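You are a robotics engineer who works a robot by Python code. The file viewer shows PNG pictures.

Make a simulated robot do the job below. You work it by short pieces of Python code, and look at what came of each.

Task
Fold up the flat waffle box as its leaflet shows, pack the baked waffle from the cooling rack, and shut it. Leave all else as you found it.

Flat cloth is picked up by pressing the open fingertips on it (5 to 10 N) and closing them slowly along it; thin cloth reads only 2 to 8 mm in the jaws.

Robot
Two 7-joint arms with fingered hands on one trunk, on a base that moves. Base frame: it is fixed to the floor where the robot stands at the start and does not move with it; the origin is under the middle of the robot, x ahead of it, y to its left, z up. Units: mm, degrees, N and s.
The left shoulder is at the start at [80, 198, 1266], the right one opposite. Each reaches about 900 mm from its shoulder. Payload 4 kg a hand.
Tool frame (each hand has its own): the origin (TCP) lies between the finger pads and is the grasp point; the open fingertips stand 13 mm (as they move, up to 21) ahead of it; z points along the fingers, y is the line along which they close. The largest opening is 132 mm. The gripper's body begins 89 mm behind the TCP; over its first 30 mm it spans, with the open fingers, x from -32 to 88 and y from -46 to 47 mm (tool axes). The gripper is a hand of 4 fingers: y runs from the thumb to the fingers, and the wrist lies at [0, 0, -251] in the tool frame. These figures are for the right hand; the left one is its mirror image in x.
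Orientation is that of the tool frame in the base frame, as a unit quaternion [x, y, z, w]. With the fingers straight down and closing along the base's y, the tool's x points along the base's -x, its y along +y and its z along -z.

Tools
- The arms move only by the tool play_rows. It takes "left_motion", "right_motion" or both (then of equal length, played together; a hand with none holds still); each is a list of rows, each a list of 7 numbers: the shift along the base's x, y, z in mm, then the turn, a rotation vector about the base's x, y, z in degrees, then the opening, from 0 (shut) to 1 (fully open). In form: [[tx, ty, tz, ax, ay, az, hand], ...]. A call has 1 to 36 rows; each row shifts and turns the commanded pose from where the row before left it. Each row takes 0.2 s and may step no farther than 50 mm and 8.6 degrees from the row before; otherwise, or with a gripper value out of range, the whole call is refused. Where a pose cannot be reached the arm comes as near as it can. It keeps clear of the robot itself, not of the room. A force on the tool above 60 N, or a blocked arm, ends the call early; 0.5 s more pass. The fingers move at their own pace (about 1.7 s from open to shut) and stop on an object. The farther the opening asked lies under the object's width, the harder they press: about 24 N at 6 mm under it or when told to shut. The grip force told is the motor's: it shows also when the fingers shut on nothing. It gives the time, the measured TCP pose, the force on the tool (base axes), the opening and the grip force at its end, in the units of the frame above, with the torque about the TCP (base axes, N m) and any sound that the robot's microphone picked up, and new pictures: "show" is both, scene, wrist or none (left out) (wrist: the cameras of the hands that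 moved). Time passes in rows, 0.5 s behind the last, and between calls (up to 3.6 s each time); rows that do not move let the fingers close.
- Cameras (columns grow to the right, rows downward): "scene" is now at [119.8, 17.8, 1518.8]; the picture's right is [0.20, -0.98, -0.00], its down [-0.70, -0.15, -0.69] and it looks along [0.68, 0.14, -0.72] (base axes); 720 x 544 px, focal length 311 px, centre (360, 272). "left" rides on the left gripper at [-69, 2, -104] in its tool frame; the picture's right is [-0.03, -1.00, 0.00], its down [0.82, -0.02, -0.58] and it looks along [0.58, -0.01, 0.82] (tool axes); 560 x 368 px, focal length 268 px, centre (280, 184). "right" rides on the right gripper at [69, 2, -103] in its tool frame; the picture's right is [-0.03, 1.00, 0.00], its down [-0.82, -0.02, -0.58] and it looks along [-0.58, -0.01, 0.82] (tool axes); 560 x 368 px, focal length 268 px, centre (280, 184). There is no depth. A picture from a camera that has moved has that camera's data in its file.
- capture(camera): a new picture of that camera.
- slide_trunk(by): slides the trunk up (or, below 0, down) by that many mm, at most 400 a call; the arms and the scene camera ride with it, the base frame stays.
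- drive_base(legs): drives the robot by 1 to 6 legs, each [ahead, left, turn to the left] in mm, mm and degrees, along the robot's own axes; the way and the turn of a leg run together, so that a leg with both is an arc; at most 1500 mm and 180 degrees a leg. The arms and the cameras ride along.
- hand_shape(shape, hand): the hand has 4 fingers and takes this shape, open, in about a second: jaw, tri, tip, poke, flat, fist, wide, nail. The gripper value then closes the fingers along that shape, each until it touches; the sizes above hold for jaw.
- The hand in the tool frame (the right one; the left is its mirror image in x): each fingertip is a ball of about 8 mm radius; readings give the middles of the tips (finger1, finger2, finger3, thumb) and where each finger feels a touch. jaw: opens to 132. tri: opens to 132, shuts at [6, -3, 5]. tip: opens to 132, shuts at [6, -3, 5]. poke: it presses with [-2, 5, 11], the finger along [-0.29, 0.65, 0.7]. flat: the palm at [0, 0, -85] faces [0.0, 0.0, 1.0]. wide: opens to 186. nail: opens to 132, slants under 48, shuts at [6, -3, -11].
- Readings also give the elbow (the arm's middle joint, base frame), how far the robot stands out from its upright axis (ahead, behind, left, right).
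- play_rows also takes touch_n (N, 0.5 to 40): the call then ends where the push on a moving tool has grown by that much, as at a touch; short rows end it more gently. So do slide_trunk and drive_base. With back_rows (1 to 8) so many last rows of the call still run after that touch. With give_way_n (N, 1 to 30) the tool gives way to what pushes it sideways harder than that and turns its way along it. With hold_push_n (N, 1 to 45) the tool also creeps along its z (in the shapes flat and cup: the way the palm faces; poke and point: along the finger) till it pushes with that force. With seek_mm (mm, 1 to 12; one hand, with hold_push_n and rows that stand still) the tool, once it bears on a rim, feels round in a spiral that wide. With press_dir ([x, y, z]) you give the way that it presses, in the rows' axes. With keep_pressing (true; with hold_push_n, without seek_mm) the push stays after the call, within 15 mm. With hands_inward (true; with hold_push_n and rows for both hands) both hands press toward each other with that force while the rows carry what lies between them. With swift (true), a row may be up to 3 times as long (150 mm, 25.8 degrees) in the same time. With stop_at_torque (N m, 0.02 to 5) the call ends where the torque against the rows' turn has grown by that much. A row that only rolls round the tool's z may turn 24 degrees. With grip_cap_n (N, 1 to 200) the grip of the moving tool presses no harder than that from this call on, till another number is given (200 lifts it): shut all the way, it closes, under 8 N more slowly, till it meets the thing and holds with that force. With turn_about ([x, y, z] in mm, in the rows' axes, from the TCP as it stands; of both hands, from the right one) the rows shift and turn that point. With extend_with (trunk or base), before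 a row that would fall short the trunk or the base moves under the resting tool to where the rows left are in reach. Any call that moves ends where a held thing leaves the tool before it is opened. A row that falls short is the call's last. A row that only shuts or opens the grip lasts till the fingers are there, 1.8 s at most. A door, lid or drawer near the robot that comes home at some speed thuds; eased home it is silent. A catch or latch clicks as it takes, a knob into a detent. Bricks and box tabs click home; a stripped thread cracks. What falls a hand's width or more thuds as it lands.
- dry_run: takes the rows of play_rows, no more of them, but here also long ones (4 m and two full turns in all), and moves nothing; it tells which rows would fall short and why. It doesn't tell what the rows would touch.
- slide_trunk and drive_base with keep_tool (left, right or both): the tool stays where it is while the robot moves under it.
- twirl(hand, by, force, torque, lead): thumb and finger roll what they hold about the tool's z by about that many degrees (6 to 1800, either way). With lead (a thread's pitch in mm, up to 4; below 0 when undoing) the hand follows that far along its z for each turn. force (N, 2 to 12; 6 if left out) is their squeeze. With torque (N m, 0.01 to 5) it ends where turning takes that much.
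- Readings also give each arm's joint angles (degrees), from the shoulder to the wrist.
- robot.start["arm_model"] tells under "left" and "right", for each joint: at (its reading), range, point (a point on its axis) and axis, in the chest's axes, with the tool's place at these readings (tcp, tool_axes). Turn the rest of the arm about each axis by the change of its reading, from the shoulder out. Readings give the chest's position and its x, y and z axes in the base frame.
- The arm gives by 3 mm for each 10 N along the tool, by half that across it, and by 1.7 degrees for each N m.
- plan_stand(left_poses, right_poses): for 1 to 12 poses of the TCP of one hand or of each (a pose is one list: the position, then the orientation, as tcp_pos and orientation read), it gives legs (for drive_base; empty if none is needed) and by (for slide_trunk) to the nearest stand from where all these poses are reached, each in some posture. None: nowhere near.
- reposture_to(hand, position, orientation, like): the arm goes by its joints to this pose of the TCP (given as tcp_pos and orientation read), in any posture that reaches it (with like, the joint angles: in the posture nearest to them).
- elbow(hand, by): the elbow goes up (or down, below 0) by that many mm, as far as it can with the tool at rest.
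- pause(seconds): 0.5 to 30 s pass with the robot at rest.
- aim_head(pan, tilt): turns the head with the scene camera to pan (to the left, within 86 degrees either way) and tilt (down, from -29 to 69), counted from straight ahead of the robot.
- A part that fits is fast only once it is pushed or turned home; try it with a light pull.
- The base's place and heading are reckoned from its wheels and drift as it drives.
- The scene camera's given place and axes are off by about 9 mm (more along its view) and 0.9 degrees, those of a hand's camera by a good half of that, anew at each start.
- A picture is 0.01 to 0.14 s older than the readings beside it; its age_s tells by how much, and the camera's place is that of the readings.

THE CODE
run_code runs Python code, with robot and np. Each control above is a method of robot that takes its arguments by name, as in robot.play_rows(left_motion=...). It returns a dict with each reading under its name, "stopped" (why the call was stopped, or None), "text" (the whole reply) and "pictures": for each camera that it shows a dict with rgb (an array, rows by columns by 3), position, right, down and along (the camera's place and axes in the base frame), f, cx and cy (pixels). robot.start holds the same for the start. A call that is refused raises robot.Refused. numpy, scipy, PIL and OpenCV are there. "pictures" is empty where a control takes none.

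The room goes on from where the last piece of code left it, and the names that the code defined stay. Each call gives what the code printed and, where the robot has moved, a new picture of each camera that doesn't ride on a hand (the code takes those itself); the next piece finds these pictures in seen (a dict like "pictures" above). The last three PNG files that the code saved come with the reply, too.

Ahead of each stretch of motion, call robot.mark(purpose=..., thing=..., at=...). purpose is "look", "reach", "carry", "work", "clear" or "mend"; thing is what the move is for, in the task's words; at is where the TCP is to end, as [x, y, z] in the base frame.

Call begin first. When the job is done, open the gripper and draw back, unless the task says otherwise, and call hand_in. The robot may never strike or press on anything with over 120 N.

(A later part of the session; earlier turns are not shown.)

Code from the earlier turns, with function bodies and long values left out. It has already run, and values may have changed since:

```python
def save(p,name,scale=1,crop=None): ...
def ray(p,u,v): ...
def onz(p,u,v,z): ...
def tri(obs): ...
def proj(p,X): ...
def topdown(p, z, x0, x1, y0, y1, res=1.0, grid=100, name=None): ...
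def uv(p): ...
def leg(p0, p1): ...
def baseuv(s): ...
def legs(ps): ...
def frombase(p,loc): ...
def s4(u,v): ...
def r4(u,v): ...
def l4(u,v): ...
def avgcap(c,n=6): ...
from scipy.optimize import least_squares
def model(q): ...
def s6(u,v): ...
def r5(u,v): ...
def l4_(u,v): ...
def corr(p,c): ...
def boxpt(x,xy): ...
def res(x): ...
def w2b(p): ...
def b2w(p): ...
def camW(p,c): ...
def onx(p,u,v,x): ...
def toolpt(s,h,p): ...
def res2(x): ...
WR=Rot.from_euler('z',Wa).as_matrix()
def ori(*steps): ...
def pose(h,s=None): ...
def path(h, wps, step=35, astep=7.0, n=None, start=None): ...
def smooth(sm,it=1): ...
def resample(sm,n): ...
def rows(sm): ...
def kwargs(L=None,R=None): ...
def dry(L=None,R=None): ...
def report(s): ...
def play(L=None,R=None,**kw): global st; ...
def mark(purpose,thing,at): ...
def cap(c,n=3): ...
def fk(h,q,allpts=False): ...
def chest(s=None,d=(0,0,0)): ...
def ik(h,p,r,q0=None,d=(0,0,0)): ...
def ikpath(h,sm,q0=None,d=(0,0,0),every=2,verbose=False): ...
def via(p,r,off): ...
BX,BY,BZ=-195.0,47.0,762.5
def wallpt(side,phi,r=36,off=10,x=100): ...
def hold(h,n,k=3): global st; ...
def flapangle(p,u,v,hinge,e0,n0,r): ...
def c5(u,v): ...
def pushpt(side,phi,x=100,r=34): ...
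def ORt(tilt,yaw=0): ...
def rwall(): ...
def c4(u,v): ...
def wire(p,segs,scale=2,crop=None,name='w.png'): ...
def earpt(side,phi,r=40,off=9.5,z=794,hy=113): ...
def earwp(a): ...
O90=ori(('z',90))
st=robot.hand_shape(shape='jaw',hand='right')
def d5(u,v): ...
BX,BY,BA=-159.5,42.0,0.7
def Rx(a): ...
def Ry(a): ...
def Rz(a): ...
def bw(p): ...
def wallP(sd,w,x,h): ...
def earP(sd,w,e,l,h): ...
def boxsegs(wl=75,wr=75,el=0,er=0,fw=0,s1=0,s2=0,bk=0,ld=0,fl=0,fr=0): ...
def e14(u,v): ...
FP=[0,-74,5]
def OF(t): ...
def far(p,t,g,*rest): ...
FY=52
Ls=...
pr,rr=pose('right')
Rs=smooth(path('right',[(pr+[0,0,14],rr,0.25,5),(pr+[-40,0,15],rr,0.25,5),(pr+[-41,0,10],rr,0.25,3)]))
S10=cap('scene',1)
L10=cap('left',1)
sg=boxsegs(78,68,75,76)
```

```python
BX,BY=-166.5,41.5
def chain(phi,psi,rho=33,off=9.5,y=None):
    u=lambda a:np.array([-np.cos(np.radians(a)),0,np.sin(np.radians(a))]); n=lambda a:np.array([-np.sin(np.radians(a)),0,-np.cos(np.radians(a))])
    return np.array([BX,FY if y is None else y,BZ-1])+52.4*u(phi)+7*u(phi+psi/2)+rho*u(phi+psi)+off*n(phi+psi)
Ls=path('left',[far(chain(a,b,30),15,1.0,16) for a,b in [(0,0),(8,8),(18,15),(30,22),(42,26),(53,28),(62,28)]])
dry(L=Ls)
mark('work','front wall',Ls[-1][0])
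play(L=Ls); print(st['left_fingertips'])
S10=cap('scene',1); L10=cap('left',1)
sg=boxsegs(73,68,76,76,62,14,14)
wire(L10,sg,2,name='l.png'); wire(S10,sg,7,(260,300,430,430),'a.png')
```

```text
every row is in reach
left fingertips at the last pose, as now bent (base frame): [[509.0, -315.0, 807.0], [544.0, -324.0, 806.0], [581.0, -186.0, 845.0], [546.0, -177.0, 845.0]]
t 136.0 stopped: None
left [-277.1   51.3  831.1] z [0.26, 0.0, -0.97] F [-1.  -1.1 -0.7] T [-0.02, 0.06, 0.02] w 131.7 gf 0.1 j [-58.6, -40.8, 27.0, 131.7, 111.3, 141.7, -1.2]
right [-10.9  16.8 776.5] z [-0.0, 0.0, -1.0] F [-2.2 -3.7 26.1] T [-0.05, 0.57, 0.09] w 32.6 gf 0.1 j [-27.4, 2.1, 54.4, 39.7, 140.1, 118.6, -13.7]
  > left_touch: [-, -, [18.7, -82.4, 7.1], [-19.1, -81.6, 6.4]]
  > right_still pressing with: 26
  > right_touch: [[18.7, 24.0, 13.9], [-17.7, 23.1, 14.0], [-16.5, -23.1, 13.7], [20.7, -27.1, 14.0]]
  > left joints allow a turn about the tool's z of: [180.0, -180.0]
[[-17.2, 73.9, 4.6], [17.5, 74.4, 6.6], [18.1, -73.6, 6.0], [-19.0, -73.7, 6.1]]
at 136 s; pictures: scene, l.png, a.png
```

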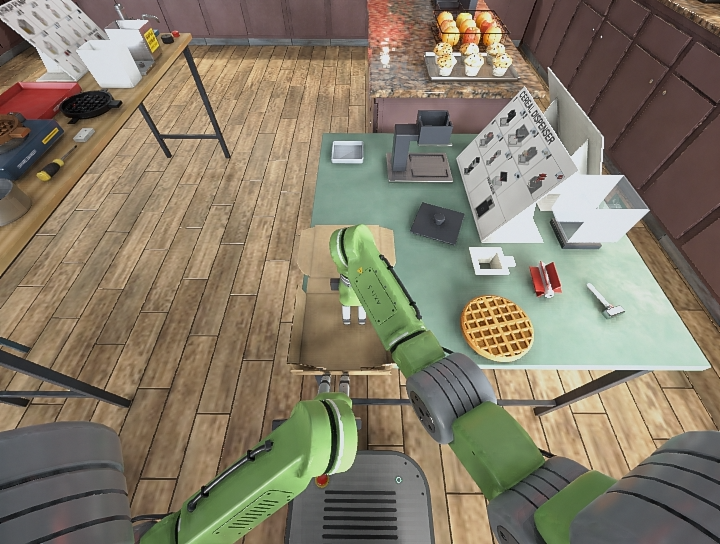

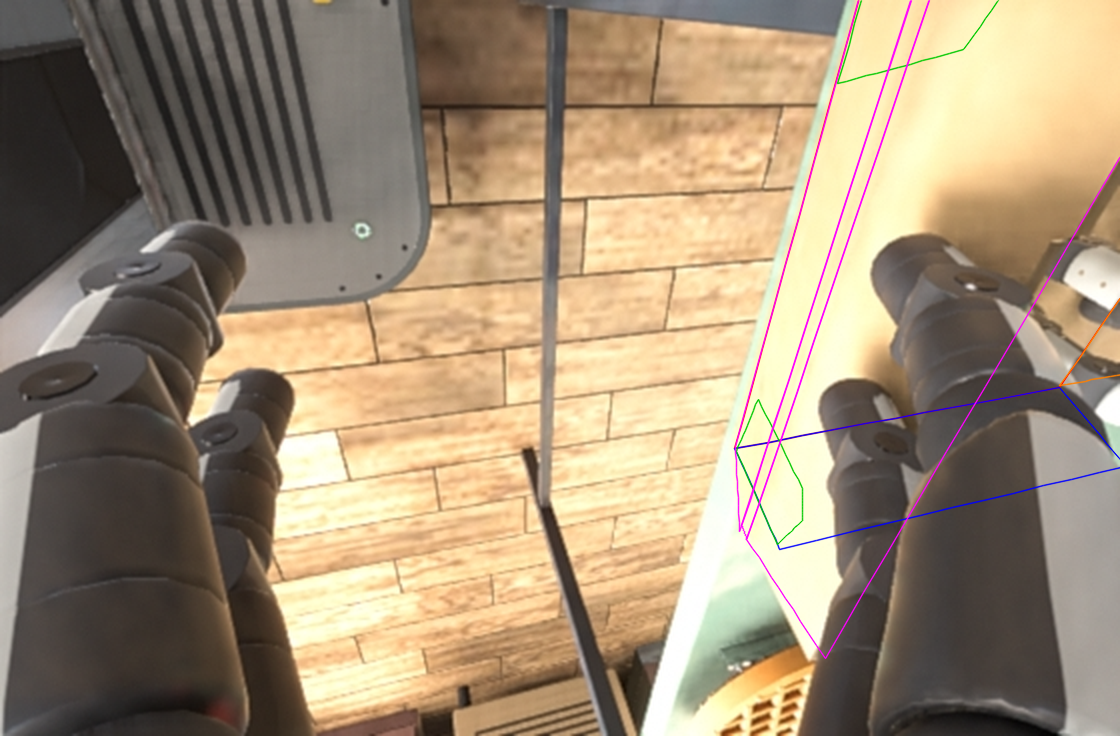

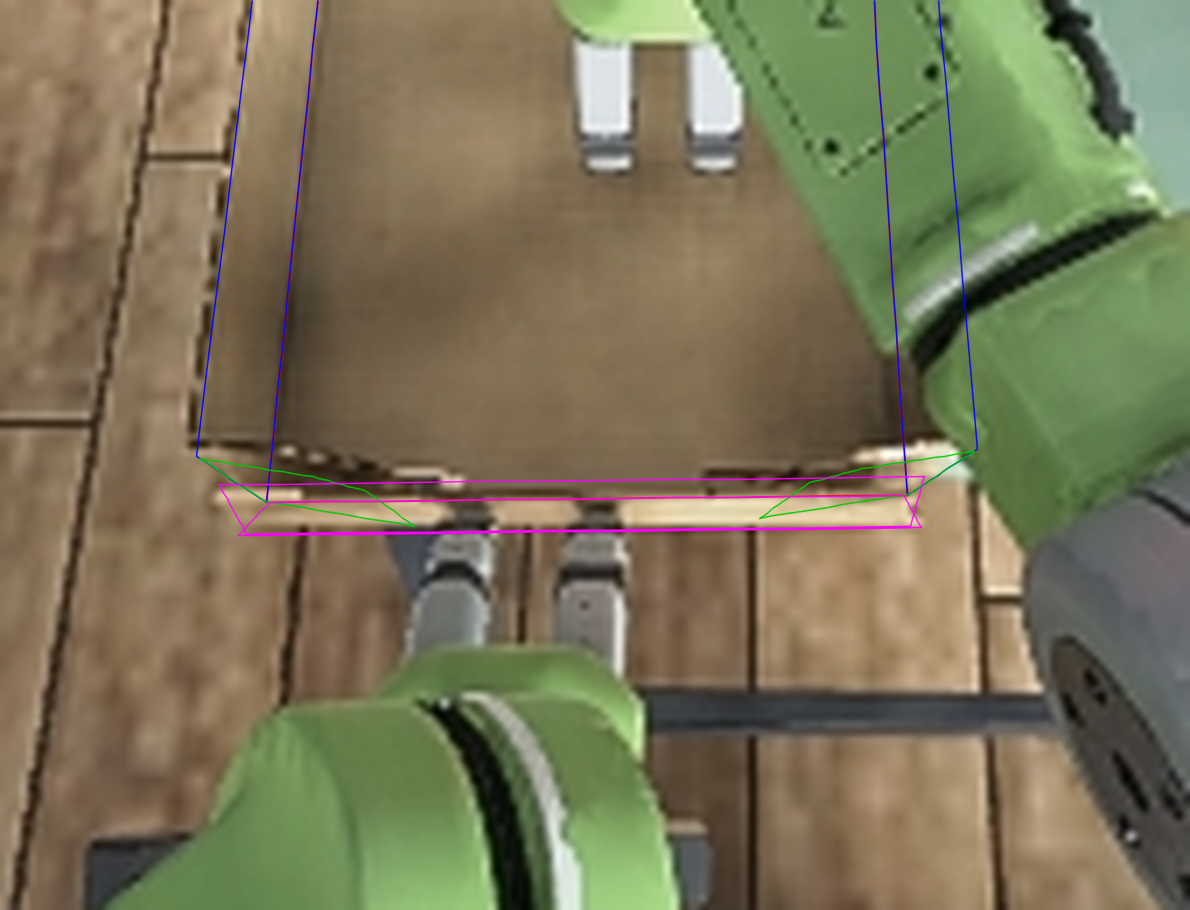

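```python
W_=[(69,27,15,0.9),(75,30,15,0.8),(78,36,15,0.7),(78,45,15,0.6),(78,55,16,0.5),(78,66,17,0.42),(78,78,19,0.35),(78,90,21,0.3)]
Ls=path('left',[far(chain(a,b,31),t,g,30) for a,b,t,g in W_])
print(len(Ls)); dry(L=Ls)
mark('work','inner wall',Ls[-1][0])
play(L=Ls); print(st['left_fingertips'])
S10=cap('scene',1); L10=cap('left',1)
sg=boxsegs(73,68,85,85,78,45,45)
wire(L10,sg,2,name='l.png'); wire(S10,sg,7,(260,300,430,430),'a.png'); save(L10,'b.png',2)
```

```text
9
every row is in reach
left fingertips at the last pose, as now bent (base frame): [[536.0, -212.0, 797.0], [571.0, -221.0, 797.0], [607.0, -88.0, 850.0], [572.0, -78.0, 850.0]]
t 138.1 stopped: None
left [-171.8   50.8  829.1] z [0.37, 0.0, -0.93] F [-1.3  0.3  2.1] T [-0.02, -0.08, -0.01] w 29.7 gf 0.0 j [-41.4, -30.4, 25.3, 124.1, 119.6, 128.3, -9.0]
right [-10.5  16.9 776.5] z [0.0, 0.0, -1.0] F [-1.5 -2.9 26.2] T [-0.05, 0.44, 0.07] w 32.6 gf 0.1 j [-27.5, 1.9, 54.4, 39.9, 140.1, 118.4, -13.6]
  > left_touch: [-, -, [17.7, -34.9, -4.9], -]
  > right_still pressing with: 26
  > right_touch: [[19.5, 23.4, 13.6], [-17.3, 24.3, 14.0], [-18.1, -24.1, 14.8], -]
  > left joints allow a turn about the tool's z of: [170.0, -180.0]
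[[-17.9, 12.1, -0.3], [18.4, 11.1, 0.5], [18.9, -10.6, -0.5], [-17.9, -14.7, 0.8]]
at 138 s; pictures: scene, l.png, a.png, b.png
```

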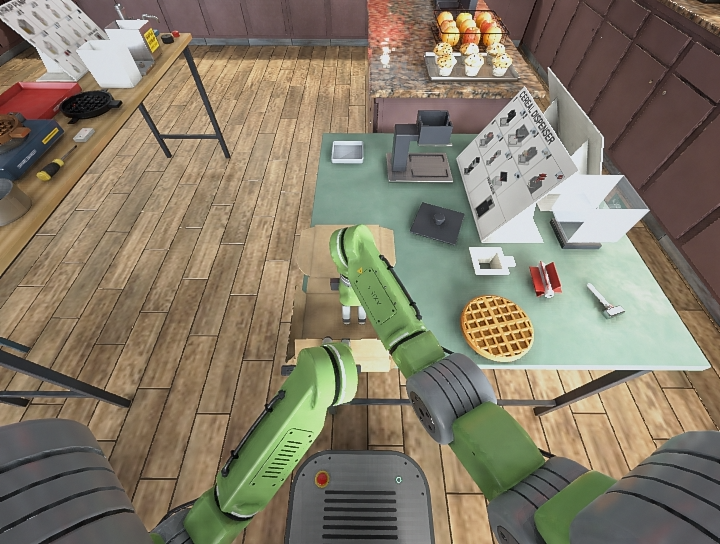

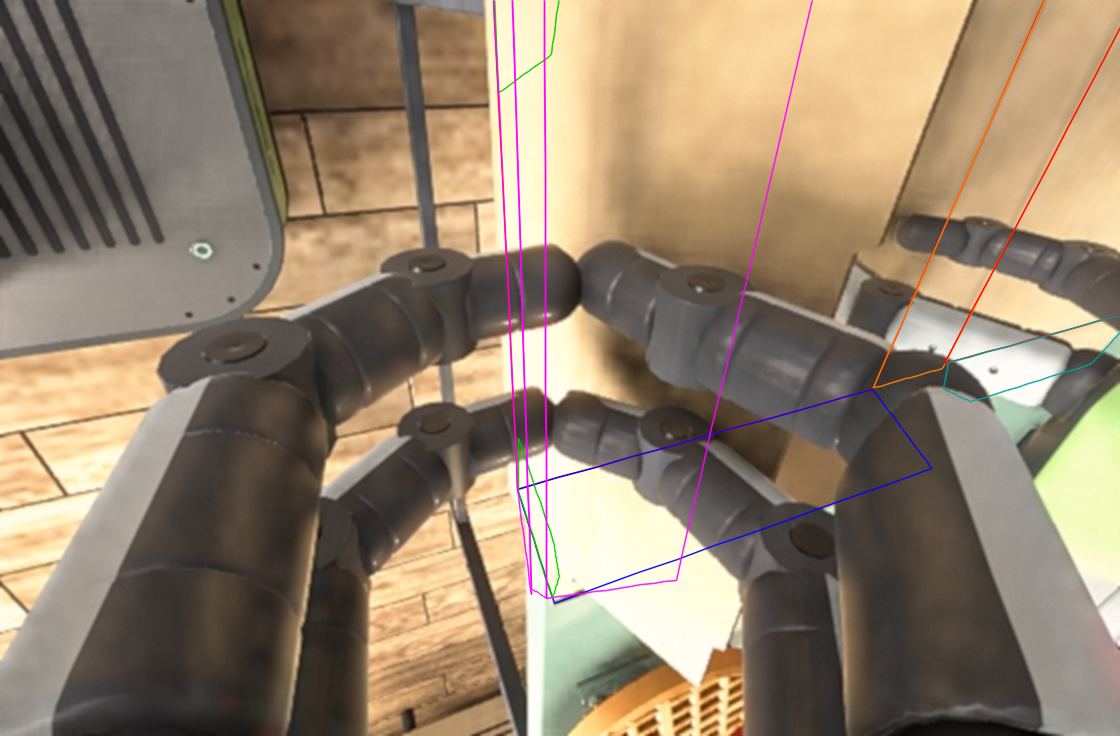

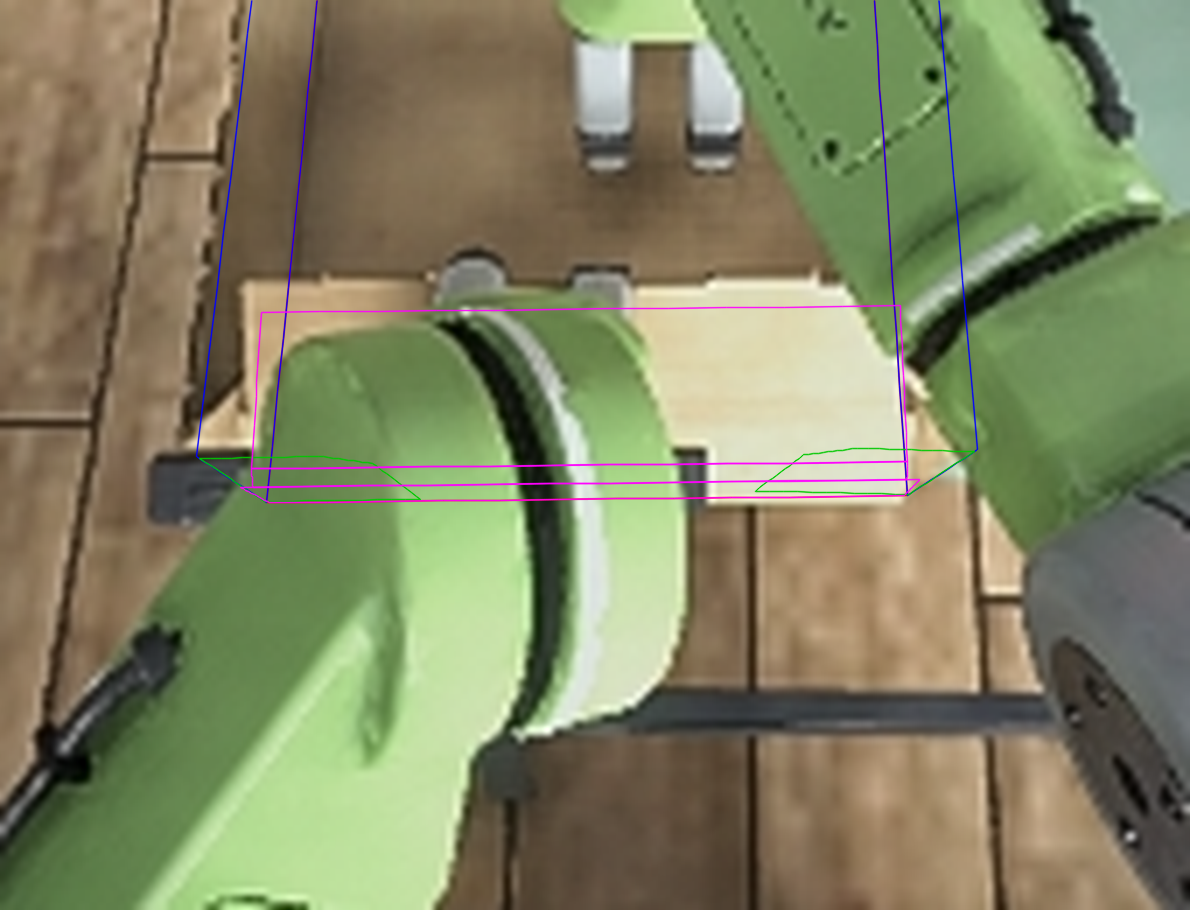

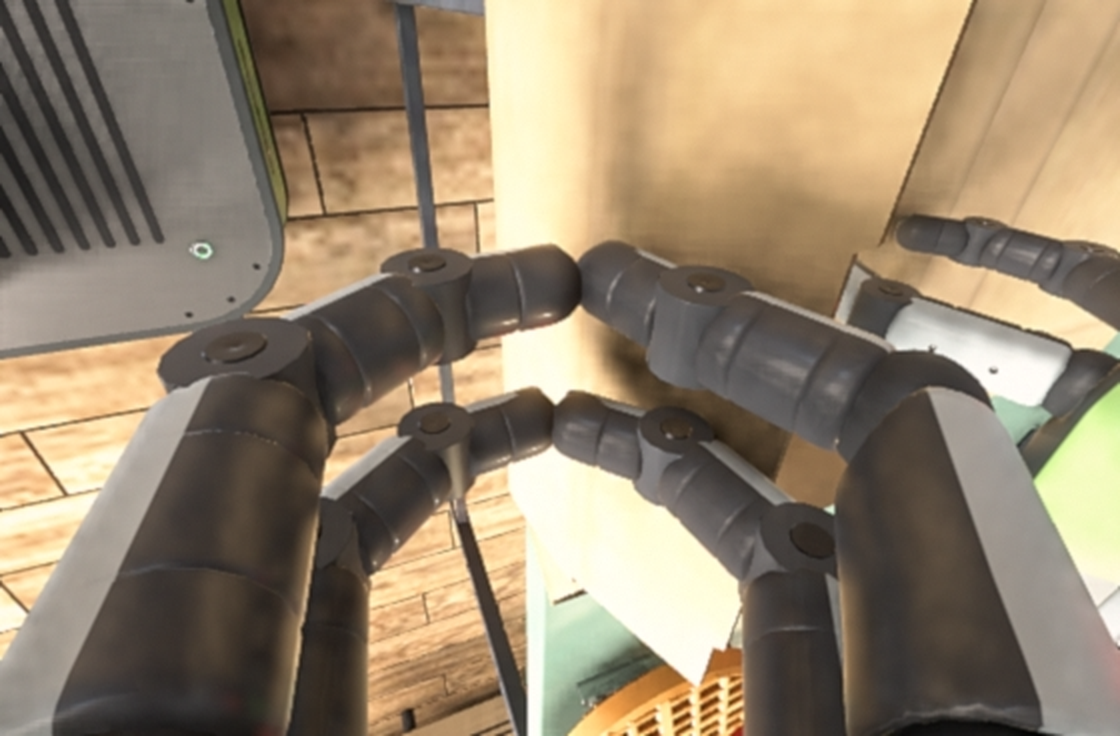

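```python
def frontP(fw,s1,s2,y,rho=48.5):
    p=Ry(fw)@np.array([-52.4,0,0])+Ry(fw+s1)@np.array([-7,0,0])+Ry(fw+s1+s2)@np.array([-rho,0,0]); return bw(p+[0,y,0])
def s7(u,v): return np.array([260+u/7,300+v/7])
def linedist(p,A,B,uv_):
    a,b=proj(p,A),proj(p,B); d=(b-a)/np.linalg.norm(b-a); return float(np.cross(d,np.array(uv_)-a))
def rr_(x):
    fw,ps=x; A,B=frontP(fw,ps/2,ps/2,-103),frontP(fw,ps/2,ps/2,30)
    return np.r_[proj(L10,A)-[697/2,683/2],proj(S10,frontP(fw,ps/2,ps/2,103))-s7(243,283),linedist(L10,A,B,(820/2,370/2))]
f=least_squares(rr_,[100,40]); print(f.x,f.fun)
fw,ps=f.x
S10=cap('scene',3); R10=cap('right',2)
sg=boxsegs(66,62,115,115,fw,ps/2,ps/2)
wire(L10,sg,2,name='l.png'); save(S10,'a.png',9,(275,310,415,390)); save(R10,'r.png',2)
```

```text
[96.  20.8] [ 3.8  0.8 -0.5  2.9  1.8]
at 140 s; pictures: l.png, a.png, r.png
```

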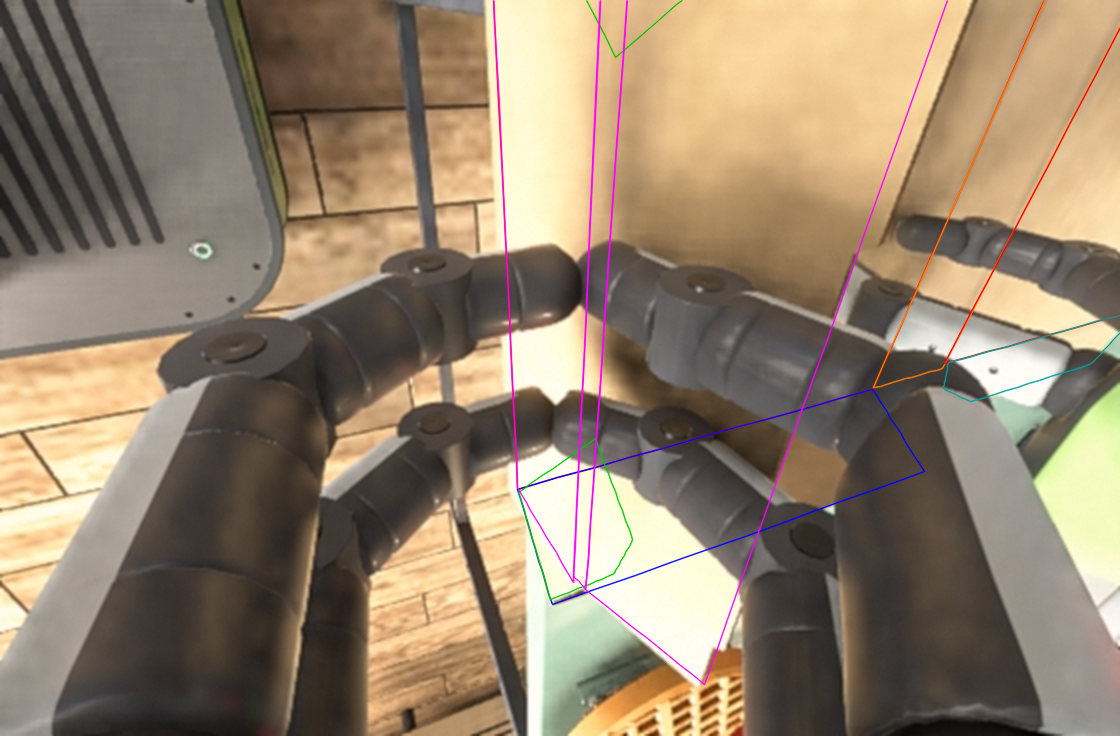

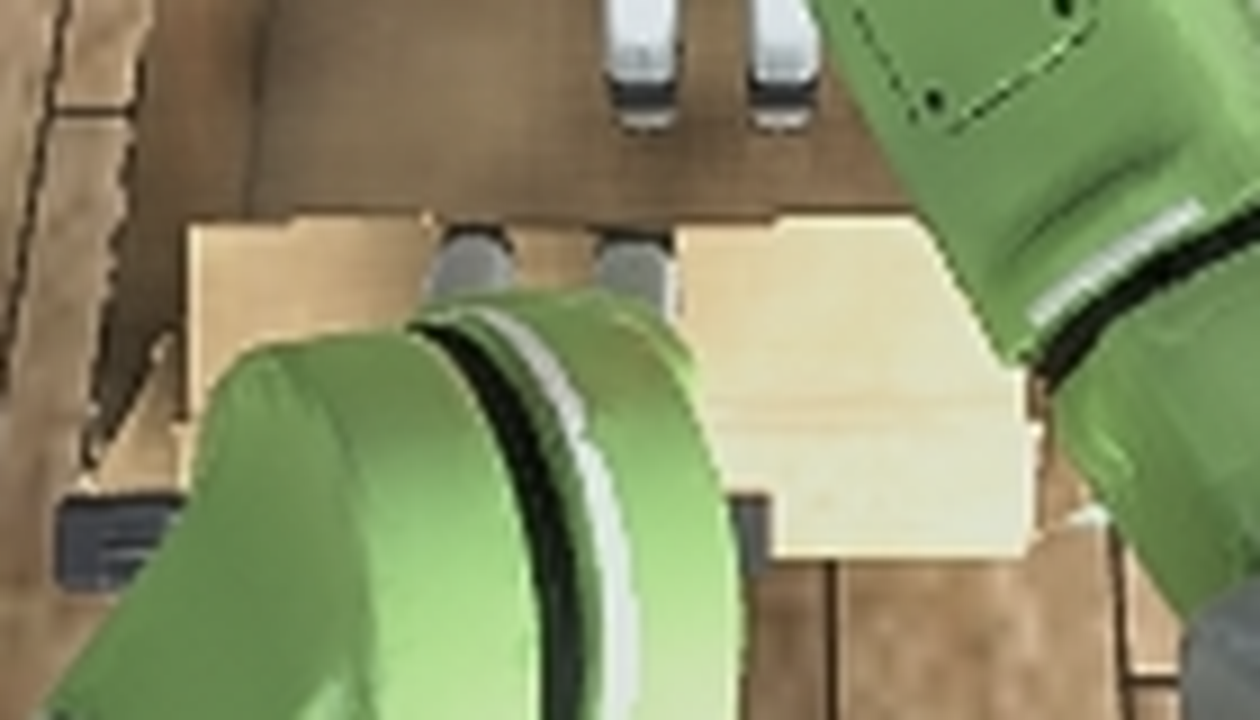

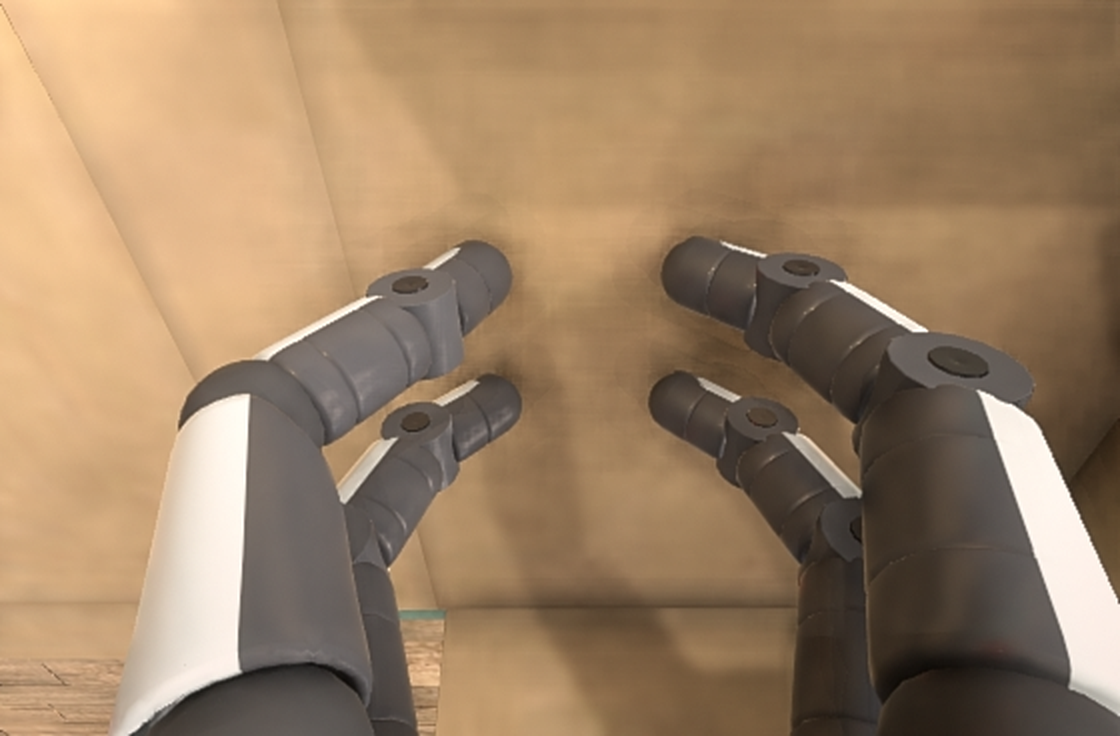

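```python
st=robot.pause(seconds=0.6); report(st); print(st['left_fingertips'], WR.T@np.array(st['left_mean force']))
S10=cap('scene',1); L10=cap('left',1)
wire(L10,boxsegs(66,62,135,135,97,10,10),2,name='l.png'); wire(S10,boxsegs(66,62,135,135,97,10,10),9,(275,310,415,390),'a.png')
```

```text
t 140.7 stopped: None
left [-172.3   50.9  829.3] z [0.37, -0.0, -0.93] F [-2.3 -0.8  3.4] T [-0.05, -0.12, -0.05] w 39.8 gf 0.0 j [-41.4, -30.5, 25.3, 124.3, 119.8, 128.2, -9.0]
right [-10.1  16.9 776.5] z [0.0, 0.0, -1.0] F [-0.5 -3.2 26.3] T [0.01, 0.43, 0.05] w 32.7 gf 0.0 j [-27.4, 2.0, 54.4, 39.9, 140.2, 118.3, -13.6]
  > left_mean force: [-1.15, -3.64, 3.08]
  > left_touch: [-, -, [18.4, -33.0, 12.3], [-21.8, -31.4, 14.1]]
  > right_mean force: [2.98, -1.08, 25.36]
  > right_still pressing with: 26
  > right_touch: [[18.8, 24.4, 13.7], [-16.9, 23.7, 13.9], [-17.0, -23.8, 14.7], -]
[[-18.2, 27.0, 5.0], [17.8, 26.8, 5.0], [17.9, -30.3, 5.0], [-18.0, -27.9, 4.8]] [-3.8  0.2  3.1]
at 141 s; pictures: scene, l.png, a.png
```

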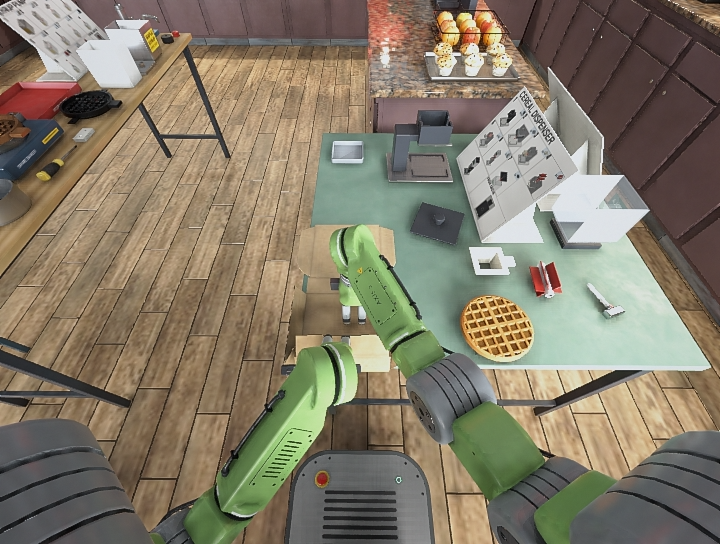

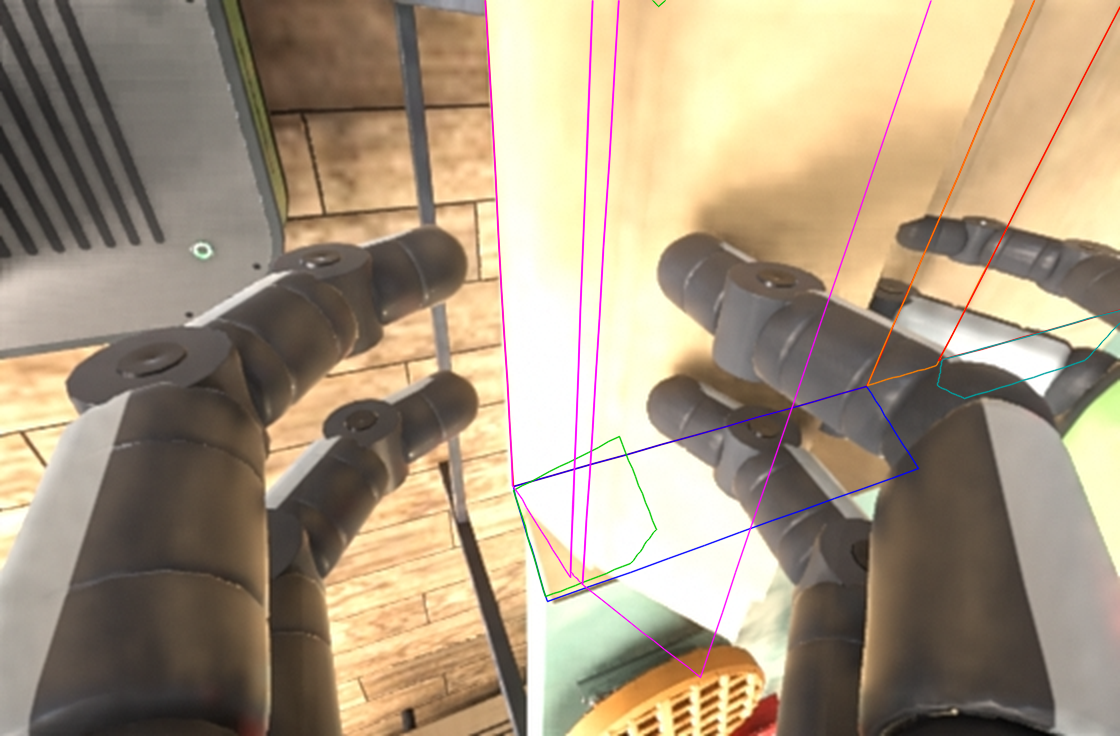

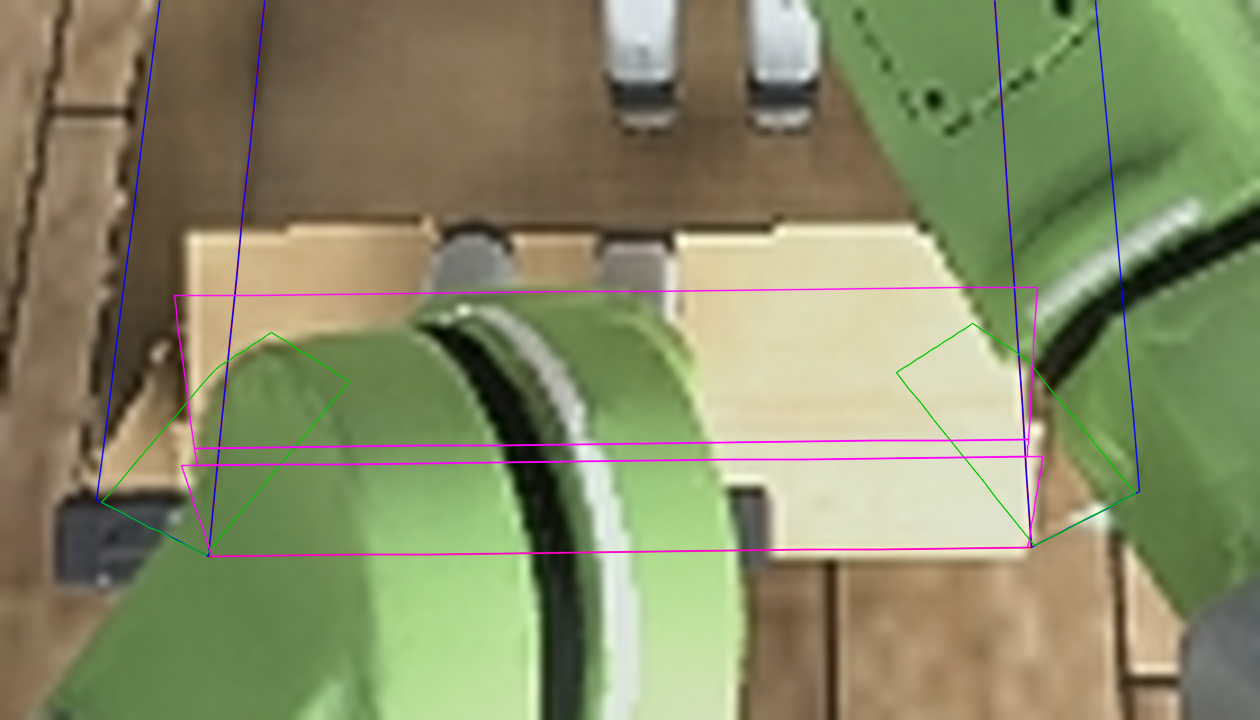

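```python
H0=np.array([BX,FY,BZ-1])
Ls=smooth(path('left',[far(H0+[8,0,76],22,0.3,14),far(H0+[-12,0,78],24,0.3,14),far(H0+[-30,0,86],25,0.3,12),far(chain(68,14,43),25,0.3,10)]))
print(chain(68,14,43)-H0)
mark('mend','inner wall',Ls[-1][0])
play(L=Ls); print(st['left_fingertips'])
S10=cap('scene',1); L10=cap('left',1)
sg=boxsegs(66,62,90,90,68,7,7)
wire(L10,sg,2,name='l.png'); wire(S10,sg,9,(275,320,415,400),'a.png'); save(S10,'b.png',9,(275,320,415,400))
```

```text
[-36.8   0.   96.6]
t 141.8 stopped: stopped in row 2 (left hand): the held thing left the tool; the commanded pose is now the measured one
left [-177.5   52.1  830.1] z [0.37, -0.0, -0.93] F [-2.8  1.2  2.5] T [-0.03, -0.06, 0.05] w 38.7 gf 0.1 j [-42.1, -31.2, 25.1, 125.0, 119.5, 128.0, -8.2]
right [-10.1  17.  776.4] z [-0.0, 0.0, -1.0] F [ 0.6 -3.5 25. ] T [-0.08, 0.49, 0.09] w 33.6 gf 0.0 j [-27.4, 2.1, 54.3, 39.7, 140.1, 118.5, -13.7]
  > left_touch: [-, -, [17.9, -33.7, 10.5], [-20.2, -29.0, 14.6]]
  > right_still pressing with: 26
  > right_touch: [[18.9, 23.7, 13.7], [-17.8, 24.1, 13.7], [-16.7, -23.5, 14.2], [19.7, -27.2, 13.8]]
  > left joints allow a turn about the tool's z of: [180.0, -180.0]
  > stopped in row 2 (left hand): the held thing left the tool; the commanded pose is now the measured one
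[[-18.2, 27.0, 5.0], [17.8, 26.8, 5.0], [18.4, -27.9, 5.0], [-17.8, -26.3, 5.0]]
at 142 s; pictures: scene, l.png, a.png, b.png
```

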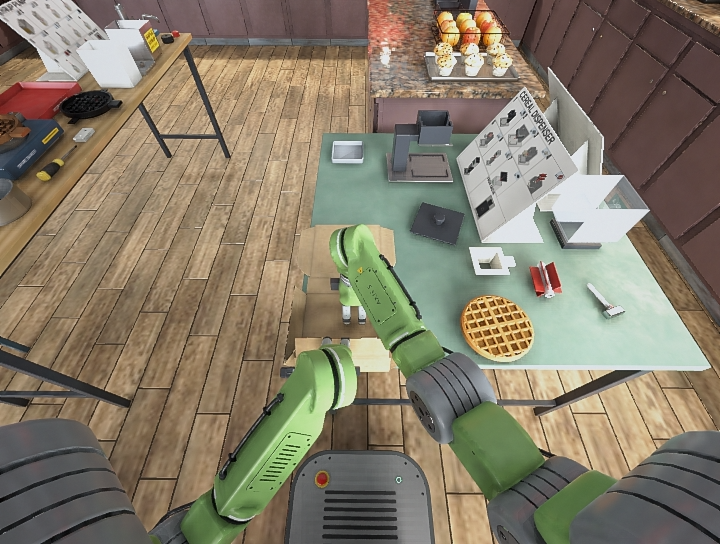

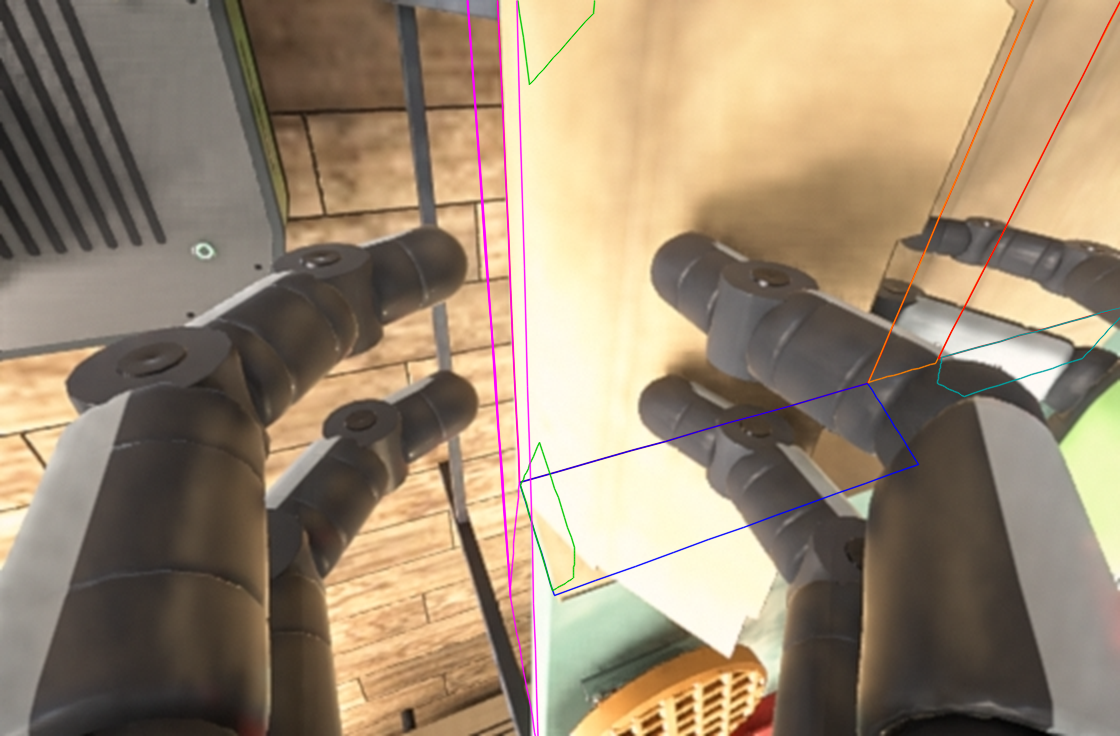

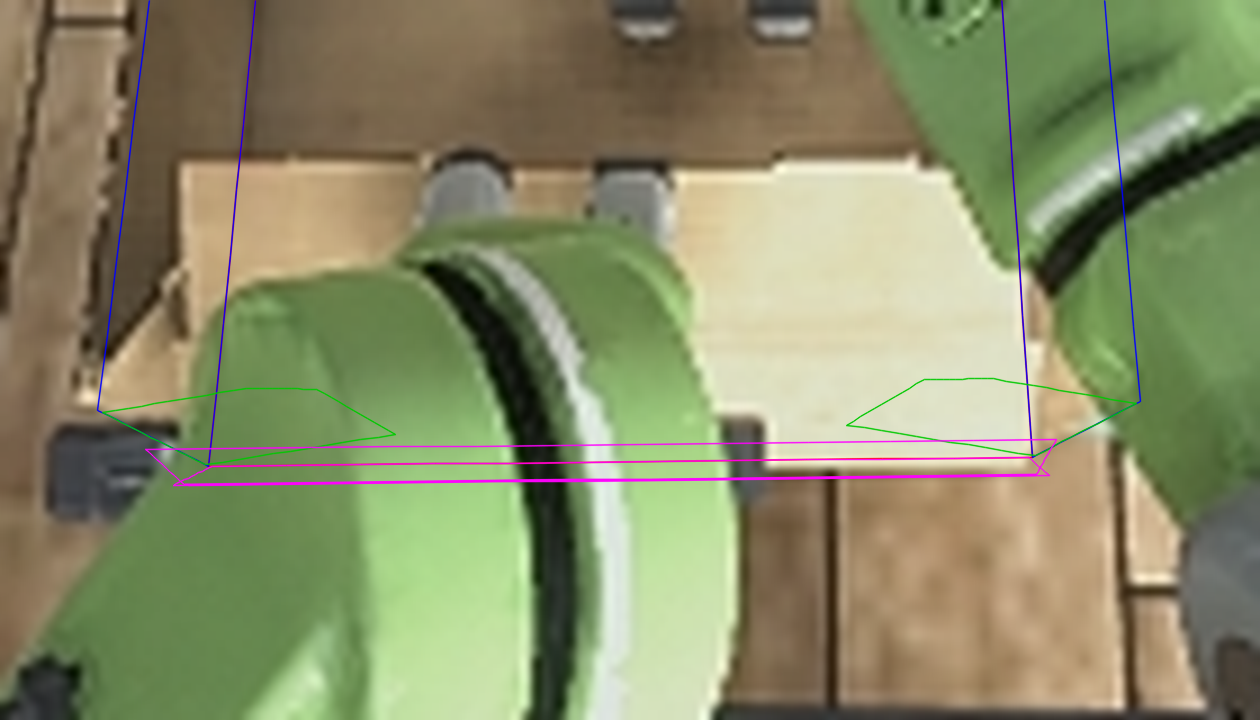

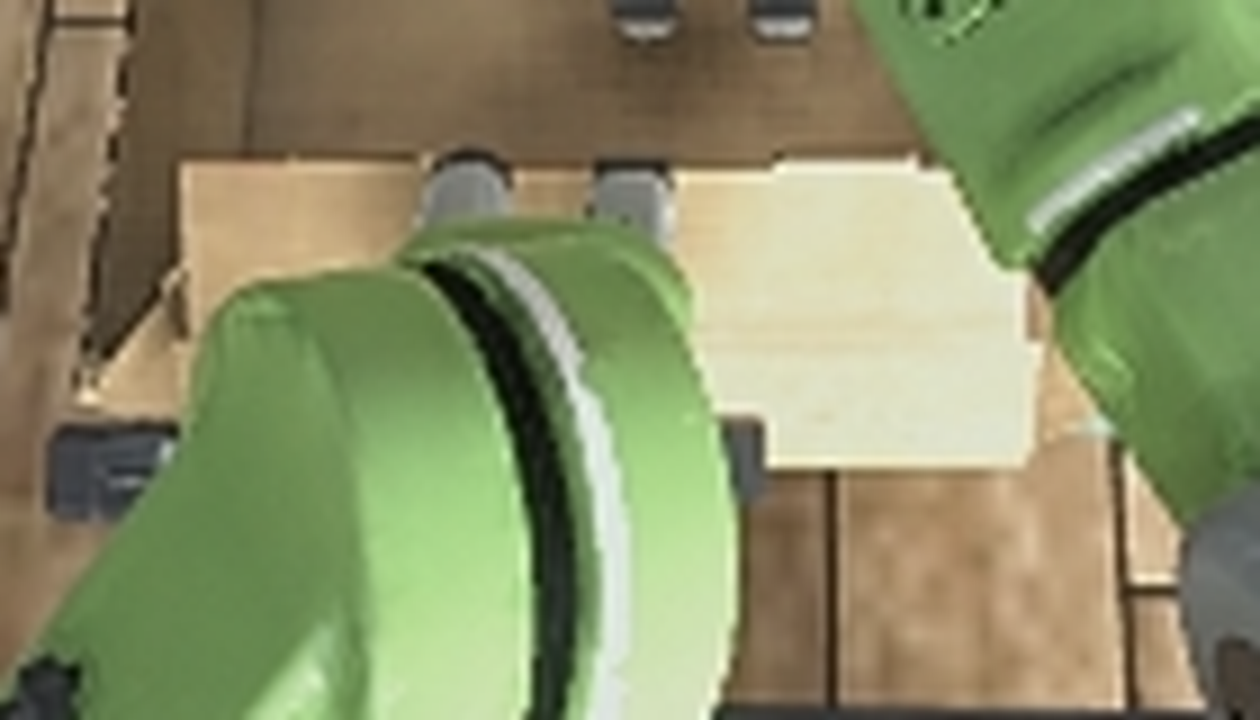

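```python
Ls=smooth(path('left',[far(H0+[6,0,76],22,0.3,14),far(H0+[-12,0,78],24,0.3,14),far(H0+[-30,0,86],25,0.3,12),far(chain(68,14,43),25,0.3,10)]))
play(L=Ls); print(st['left_fingertips'])
S10=cap('scene',1); L10=cap('left',1)
wire(L10,sg,2,name='l.png'); wire(S10,sg,9,(275,320,415,400),'a.png'); save(S10,'b.png',9,(275,320,415,400))
```

```text
t 143.7 stopped: None
left [-228.8   50.7  849.7] z [0.42, -0.0, -0.91] F [-0.   0.1 -0.5] T [0.0, 0.0, 0.01] w 39.3 gf 0.2 j [-56.8, -38.9, 25.7, 132.7, 110.6, 131.7, 1.2]
right [ -9.3  18.2 777.3] z [0.0, 0.0, -1.0] F [-1.1 -3.7 25.7] T [-0.11, 0.39, 0.02] w 32.9 gf 0.1 j [-27.5, 2.0, 54.4, 39.8, 139.9, 118.4, -13.5]
  > right_still pressing with: 26
  > right_touch: [[18.2, 23.9, 14.0], [-18.7, 24.2, 13.2], [-18.3, -24.0, 14.5], -]
  > left joints allow a turn about the tool's z of: [190.0, -170.0]
[[-18.2, 27.0, 5.0], [17.8, 26.8, 5.0], [18.4, -27.9, 5.0], [-17.5, -28.2, 4.7]]
at 144 s; pictures: scene, l.png, a.png, b.png
```

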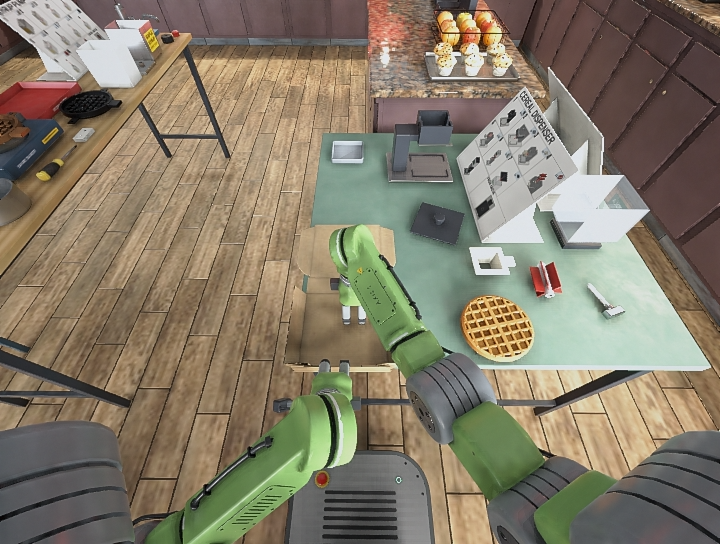

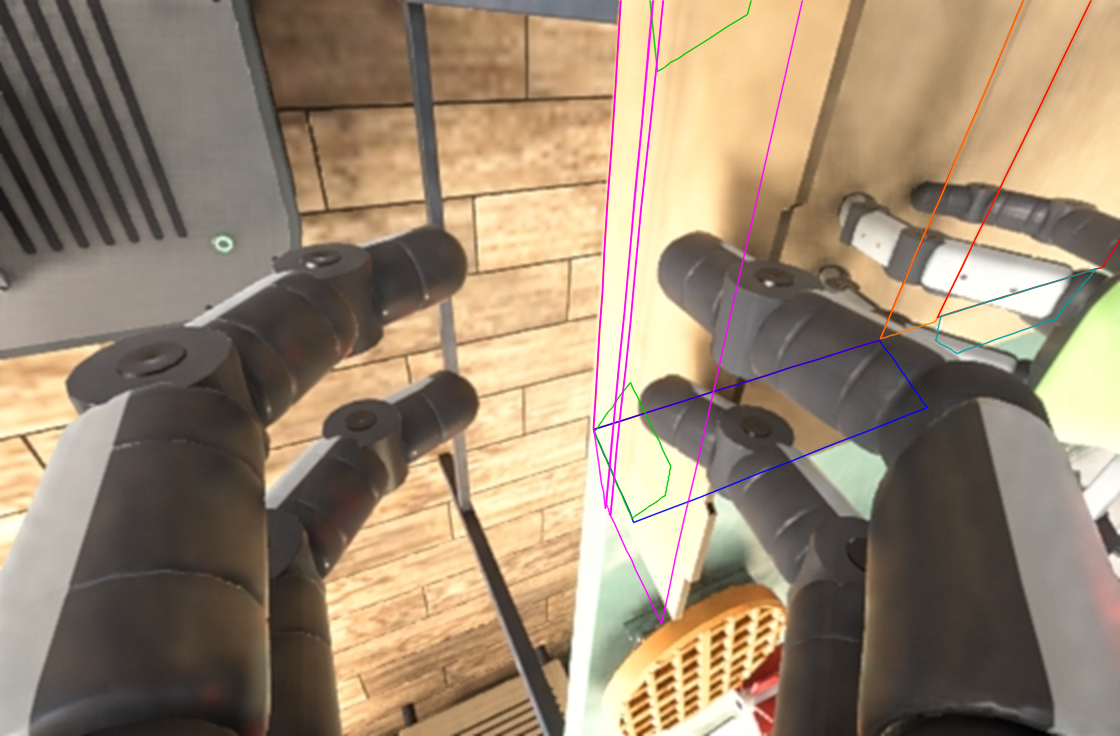

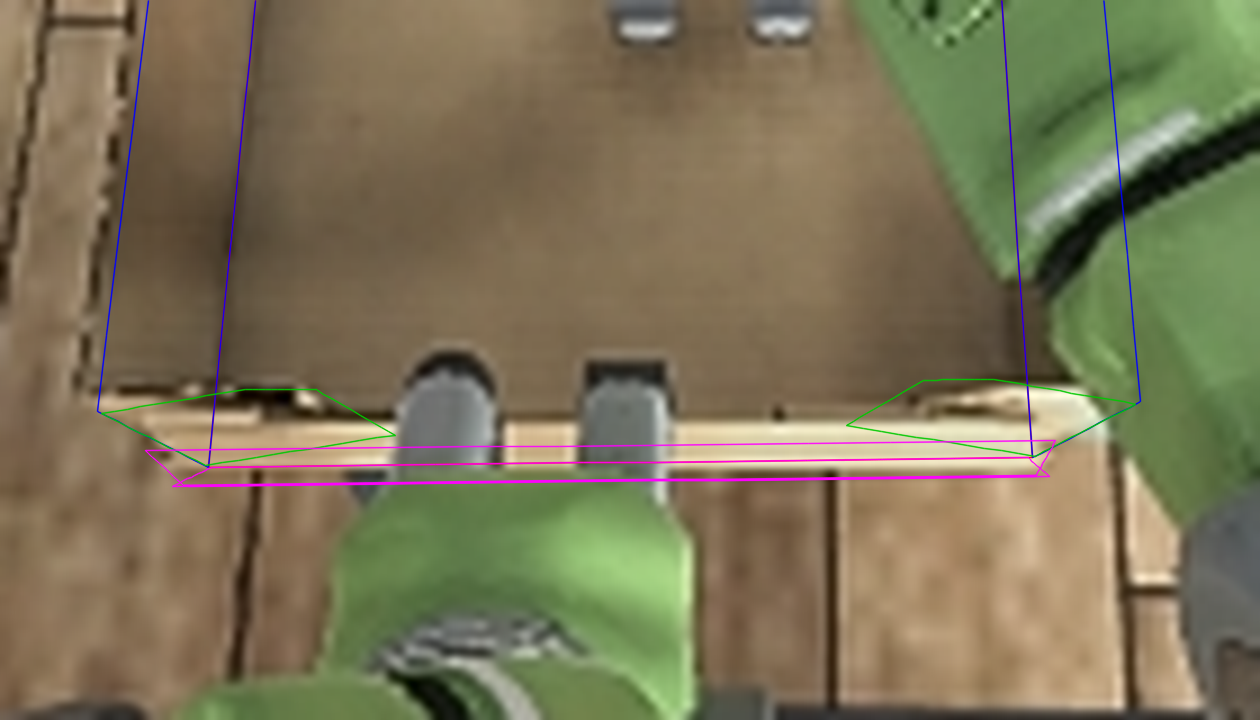

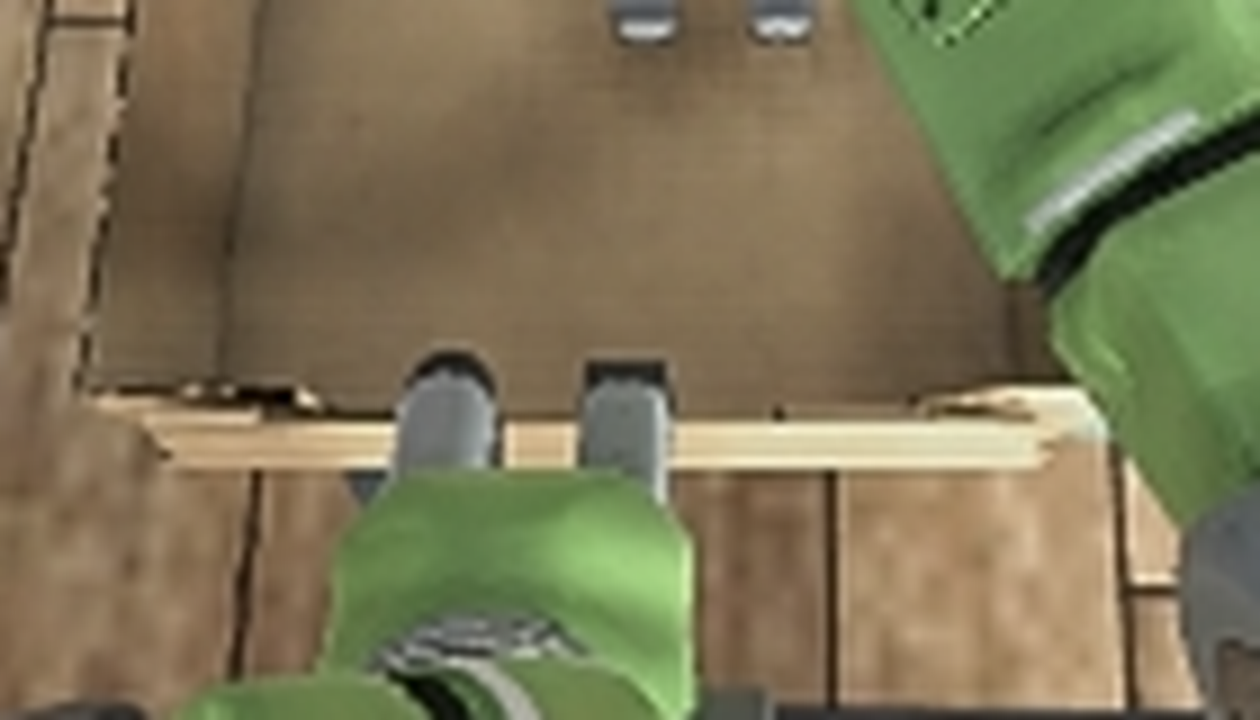

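```python
def s9(u,v): return np.array([275+u/9,320+v/9])
def rr_(x):
    fw,ps=x; A,B=frontP(fw,ps/2,ps/2,-103),frontP(fw,ps/2,ps/2,30)
    return np.r_[proj(L10,A)-[678/2,618/2],proj(S10,frontP(fw,ps/2,ps/2,103))-s9(143,420),linedist(L10,A,B,(780/2,232/2))]
f=least_squares(rr_,[72,16]); print(f.x,f.fun, frontP(f.x[0],f.x[1]/2,f.x[1]/2,0)-H0)
x_,e=tri([(L10,790/2,207/2),(S10,*s9(400,414))]); print(x_-H0,e)
print(toolpt(st,'left',[18,-28,5]), b2w(toolpt(st,'left',[18,-28,5]))-H0)
fw,ps=f.x
wire(L10,boxsegs(63,62,90,90,fw,ps/2,ps/2),3,(250,0,560,368),name='l.png')
```

```text
[70.  17.4] [ 0.5  0.2  0.5 -0.1  0.3] [-21.5 -10.8 104.6]
[-23.   33.8 107.2] [1.1, 1.1]
[ 582.1 -185.6  857. ] [-34.9 -19.3  95.5]
at 144 s; pictures: l.png
```

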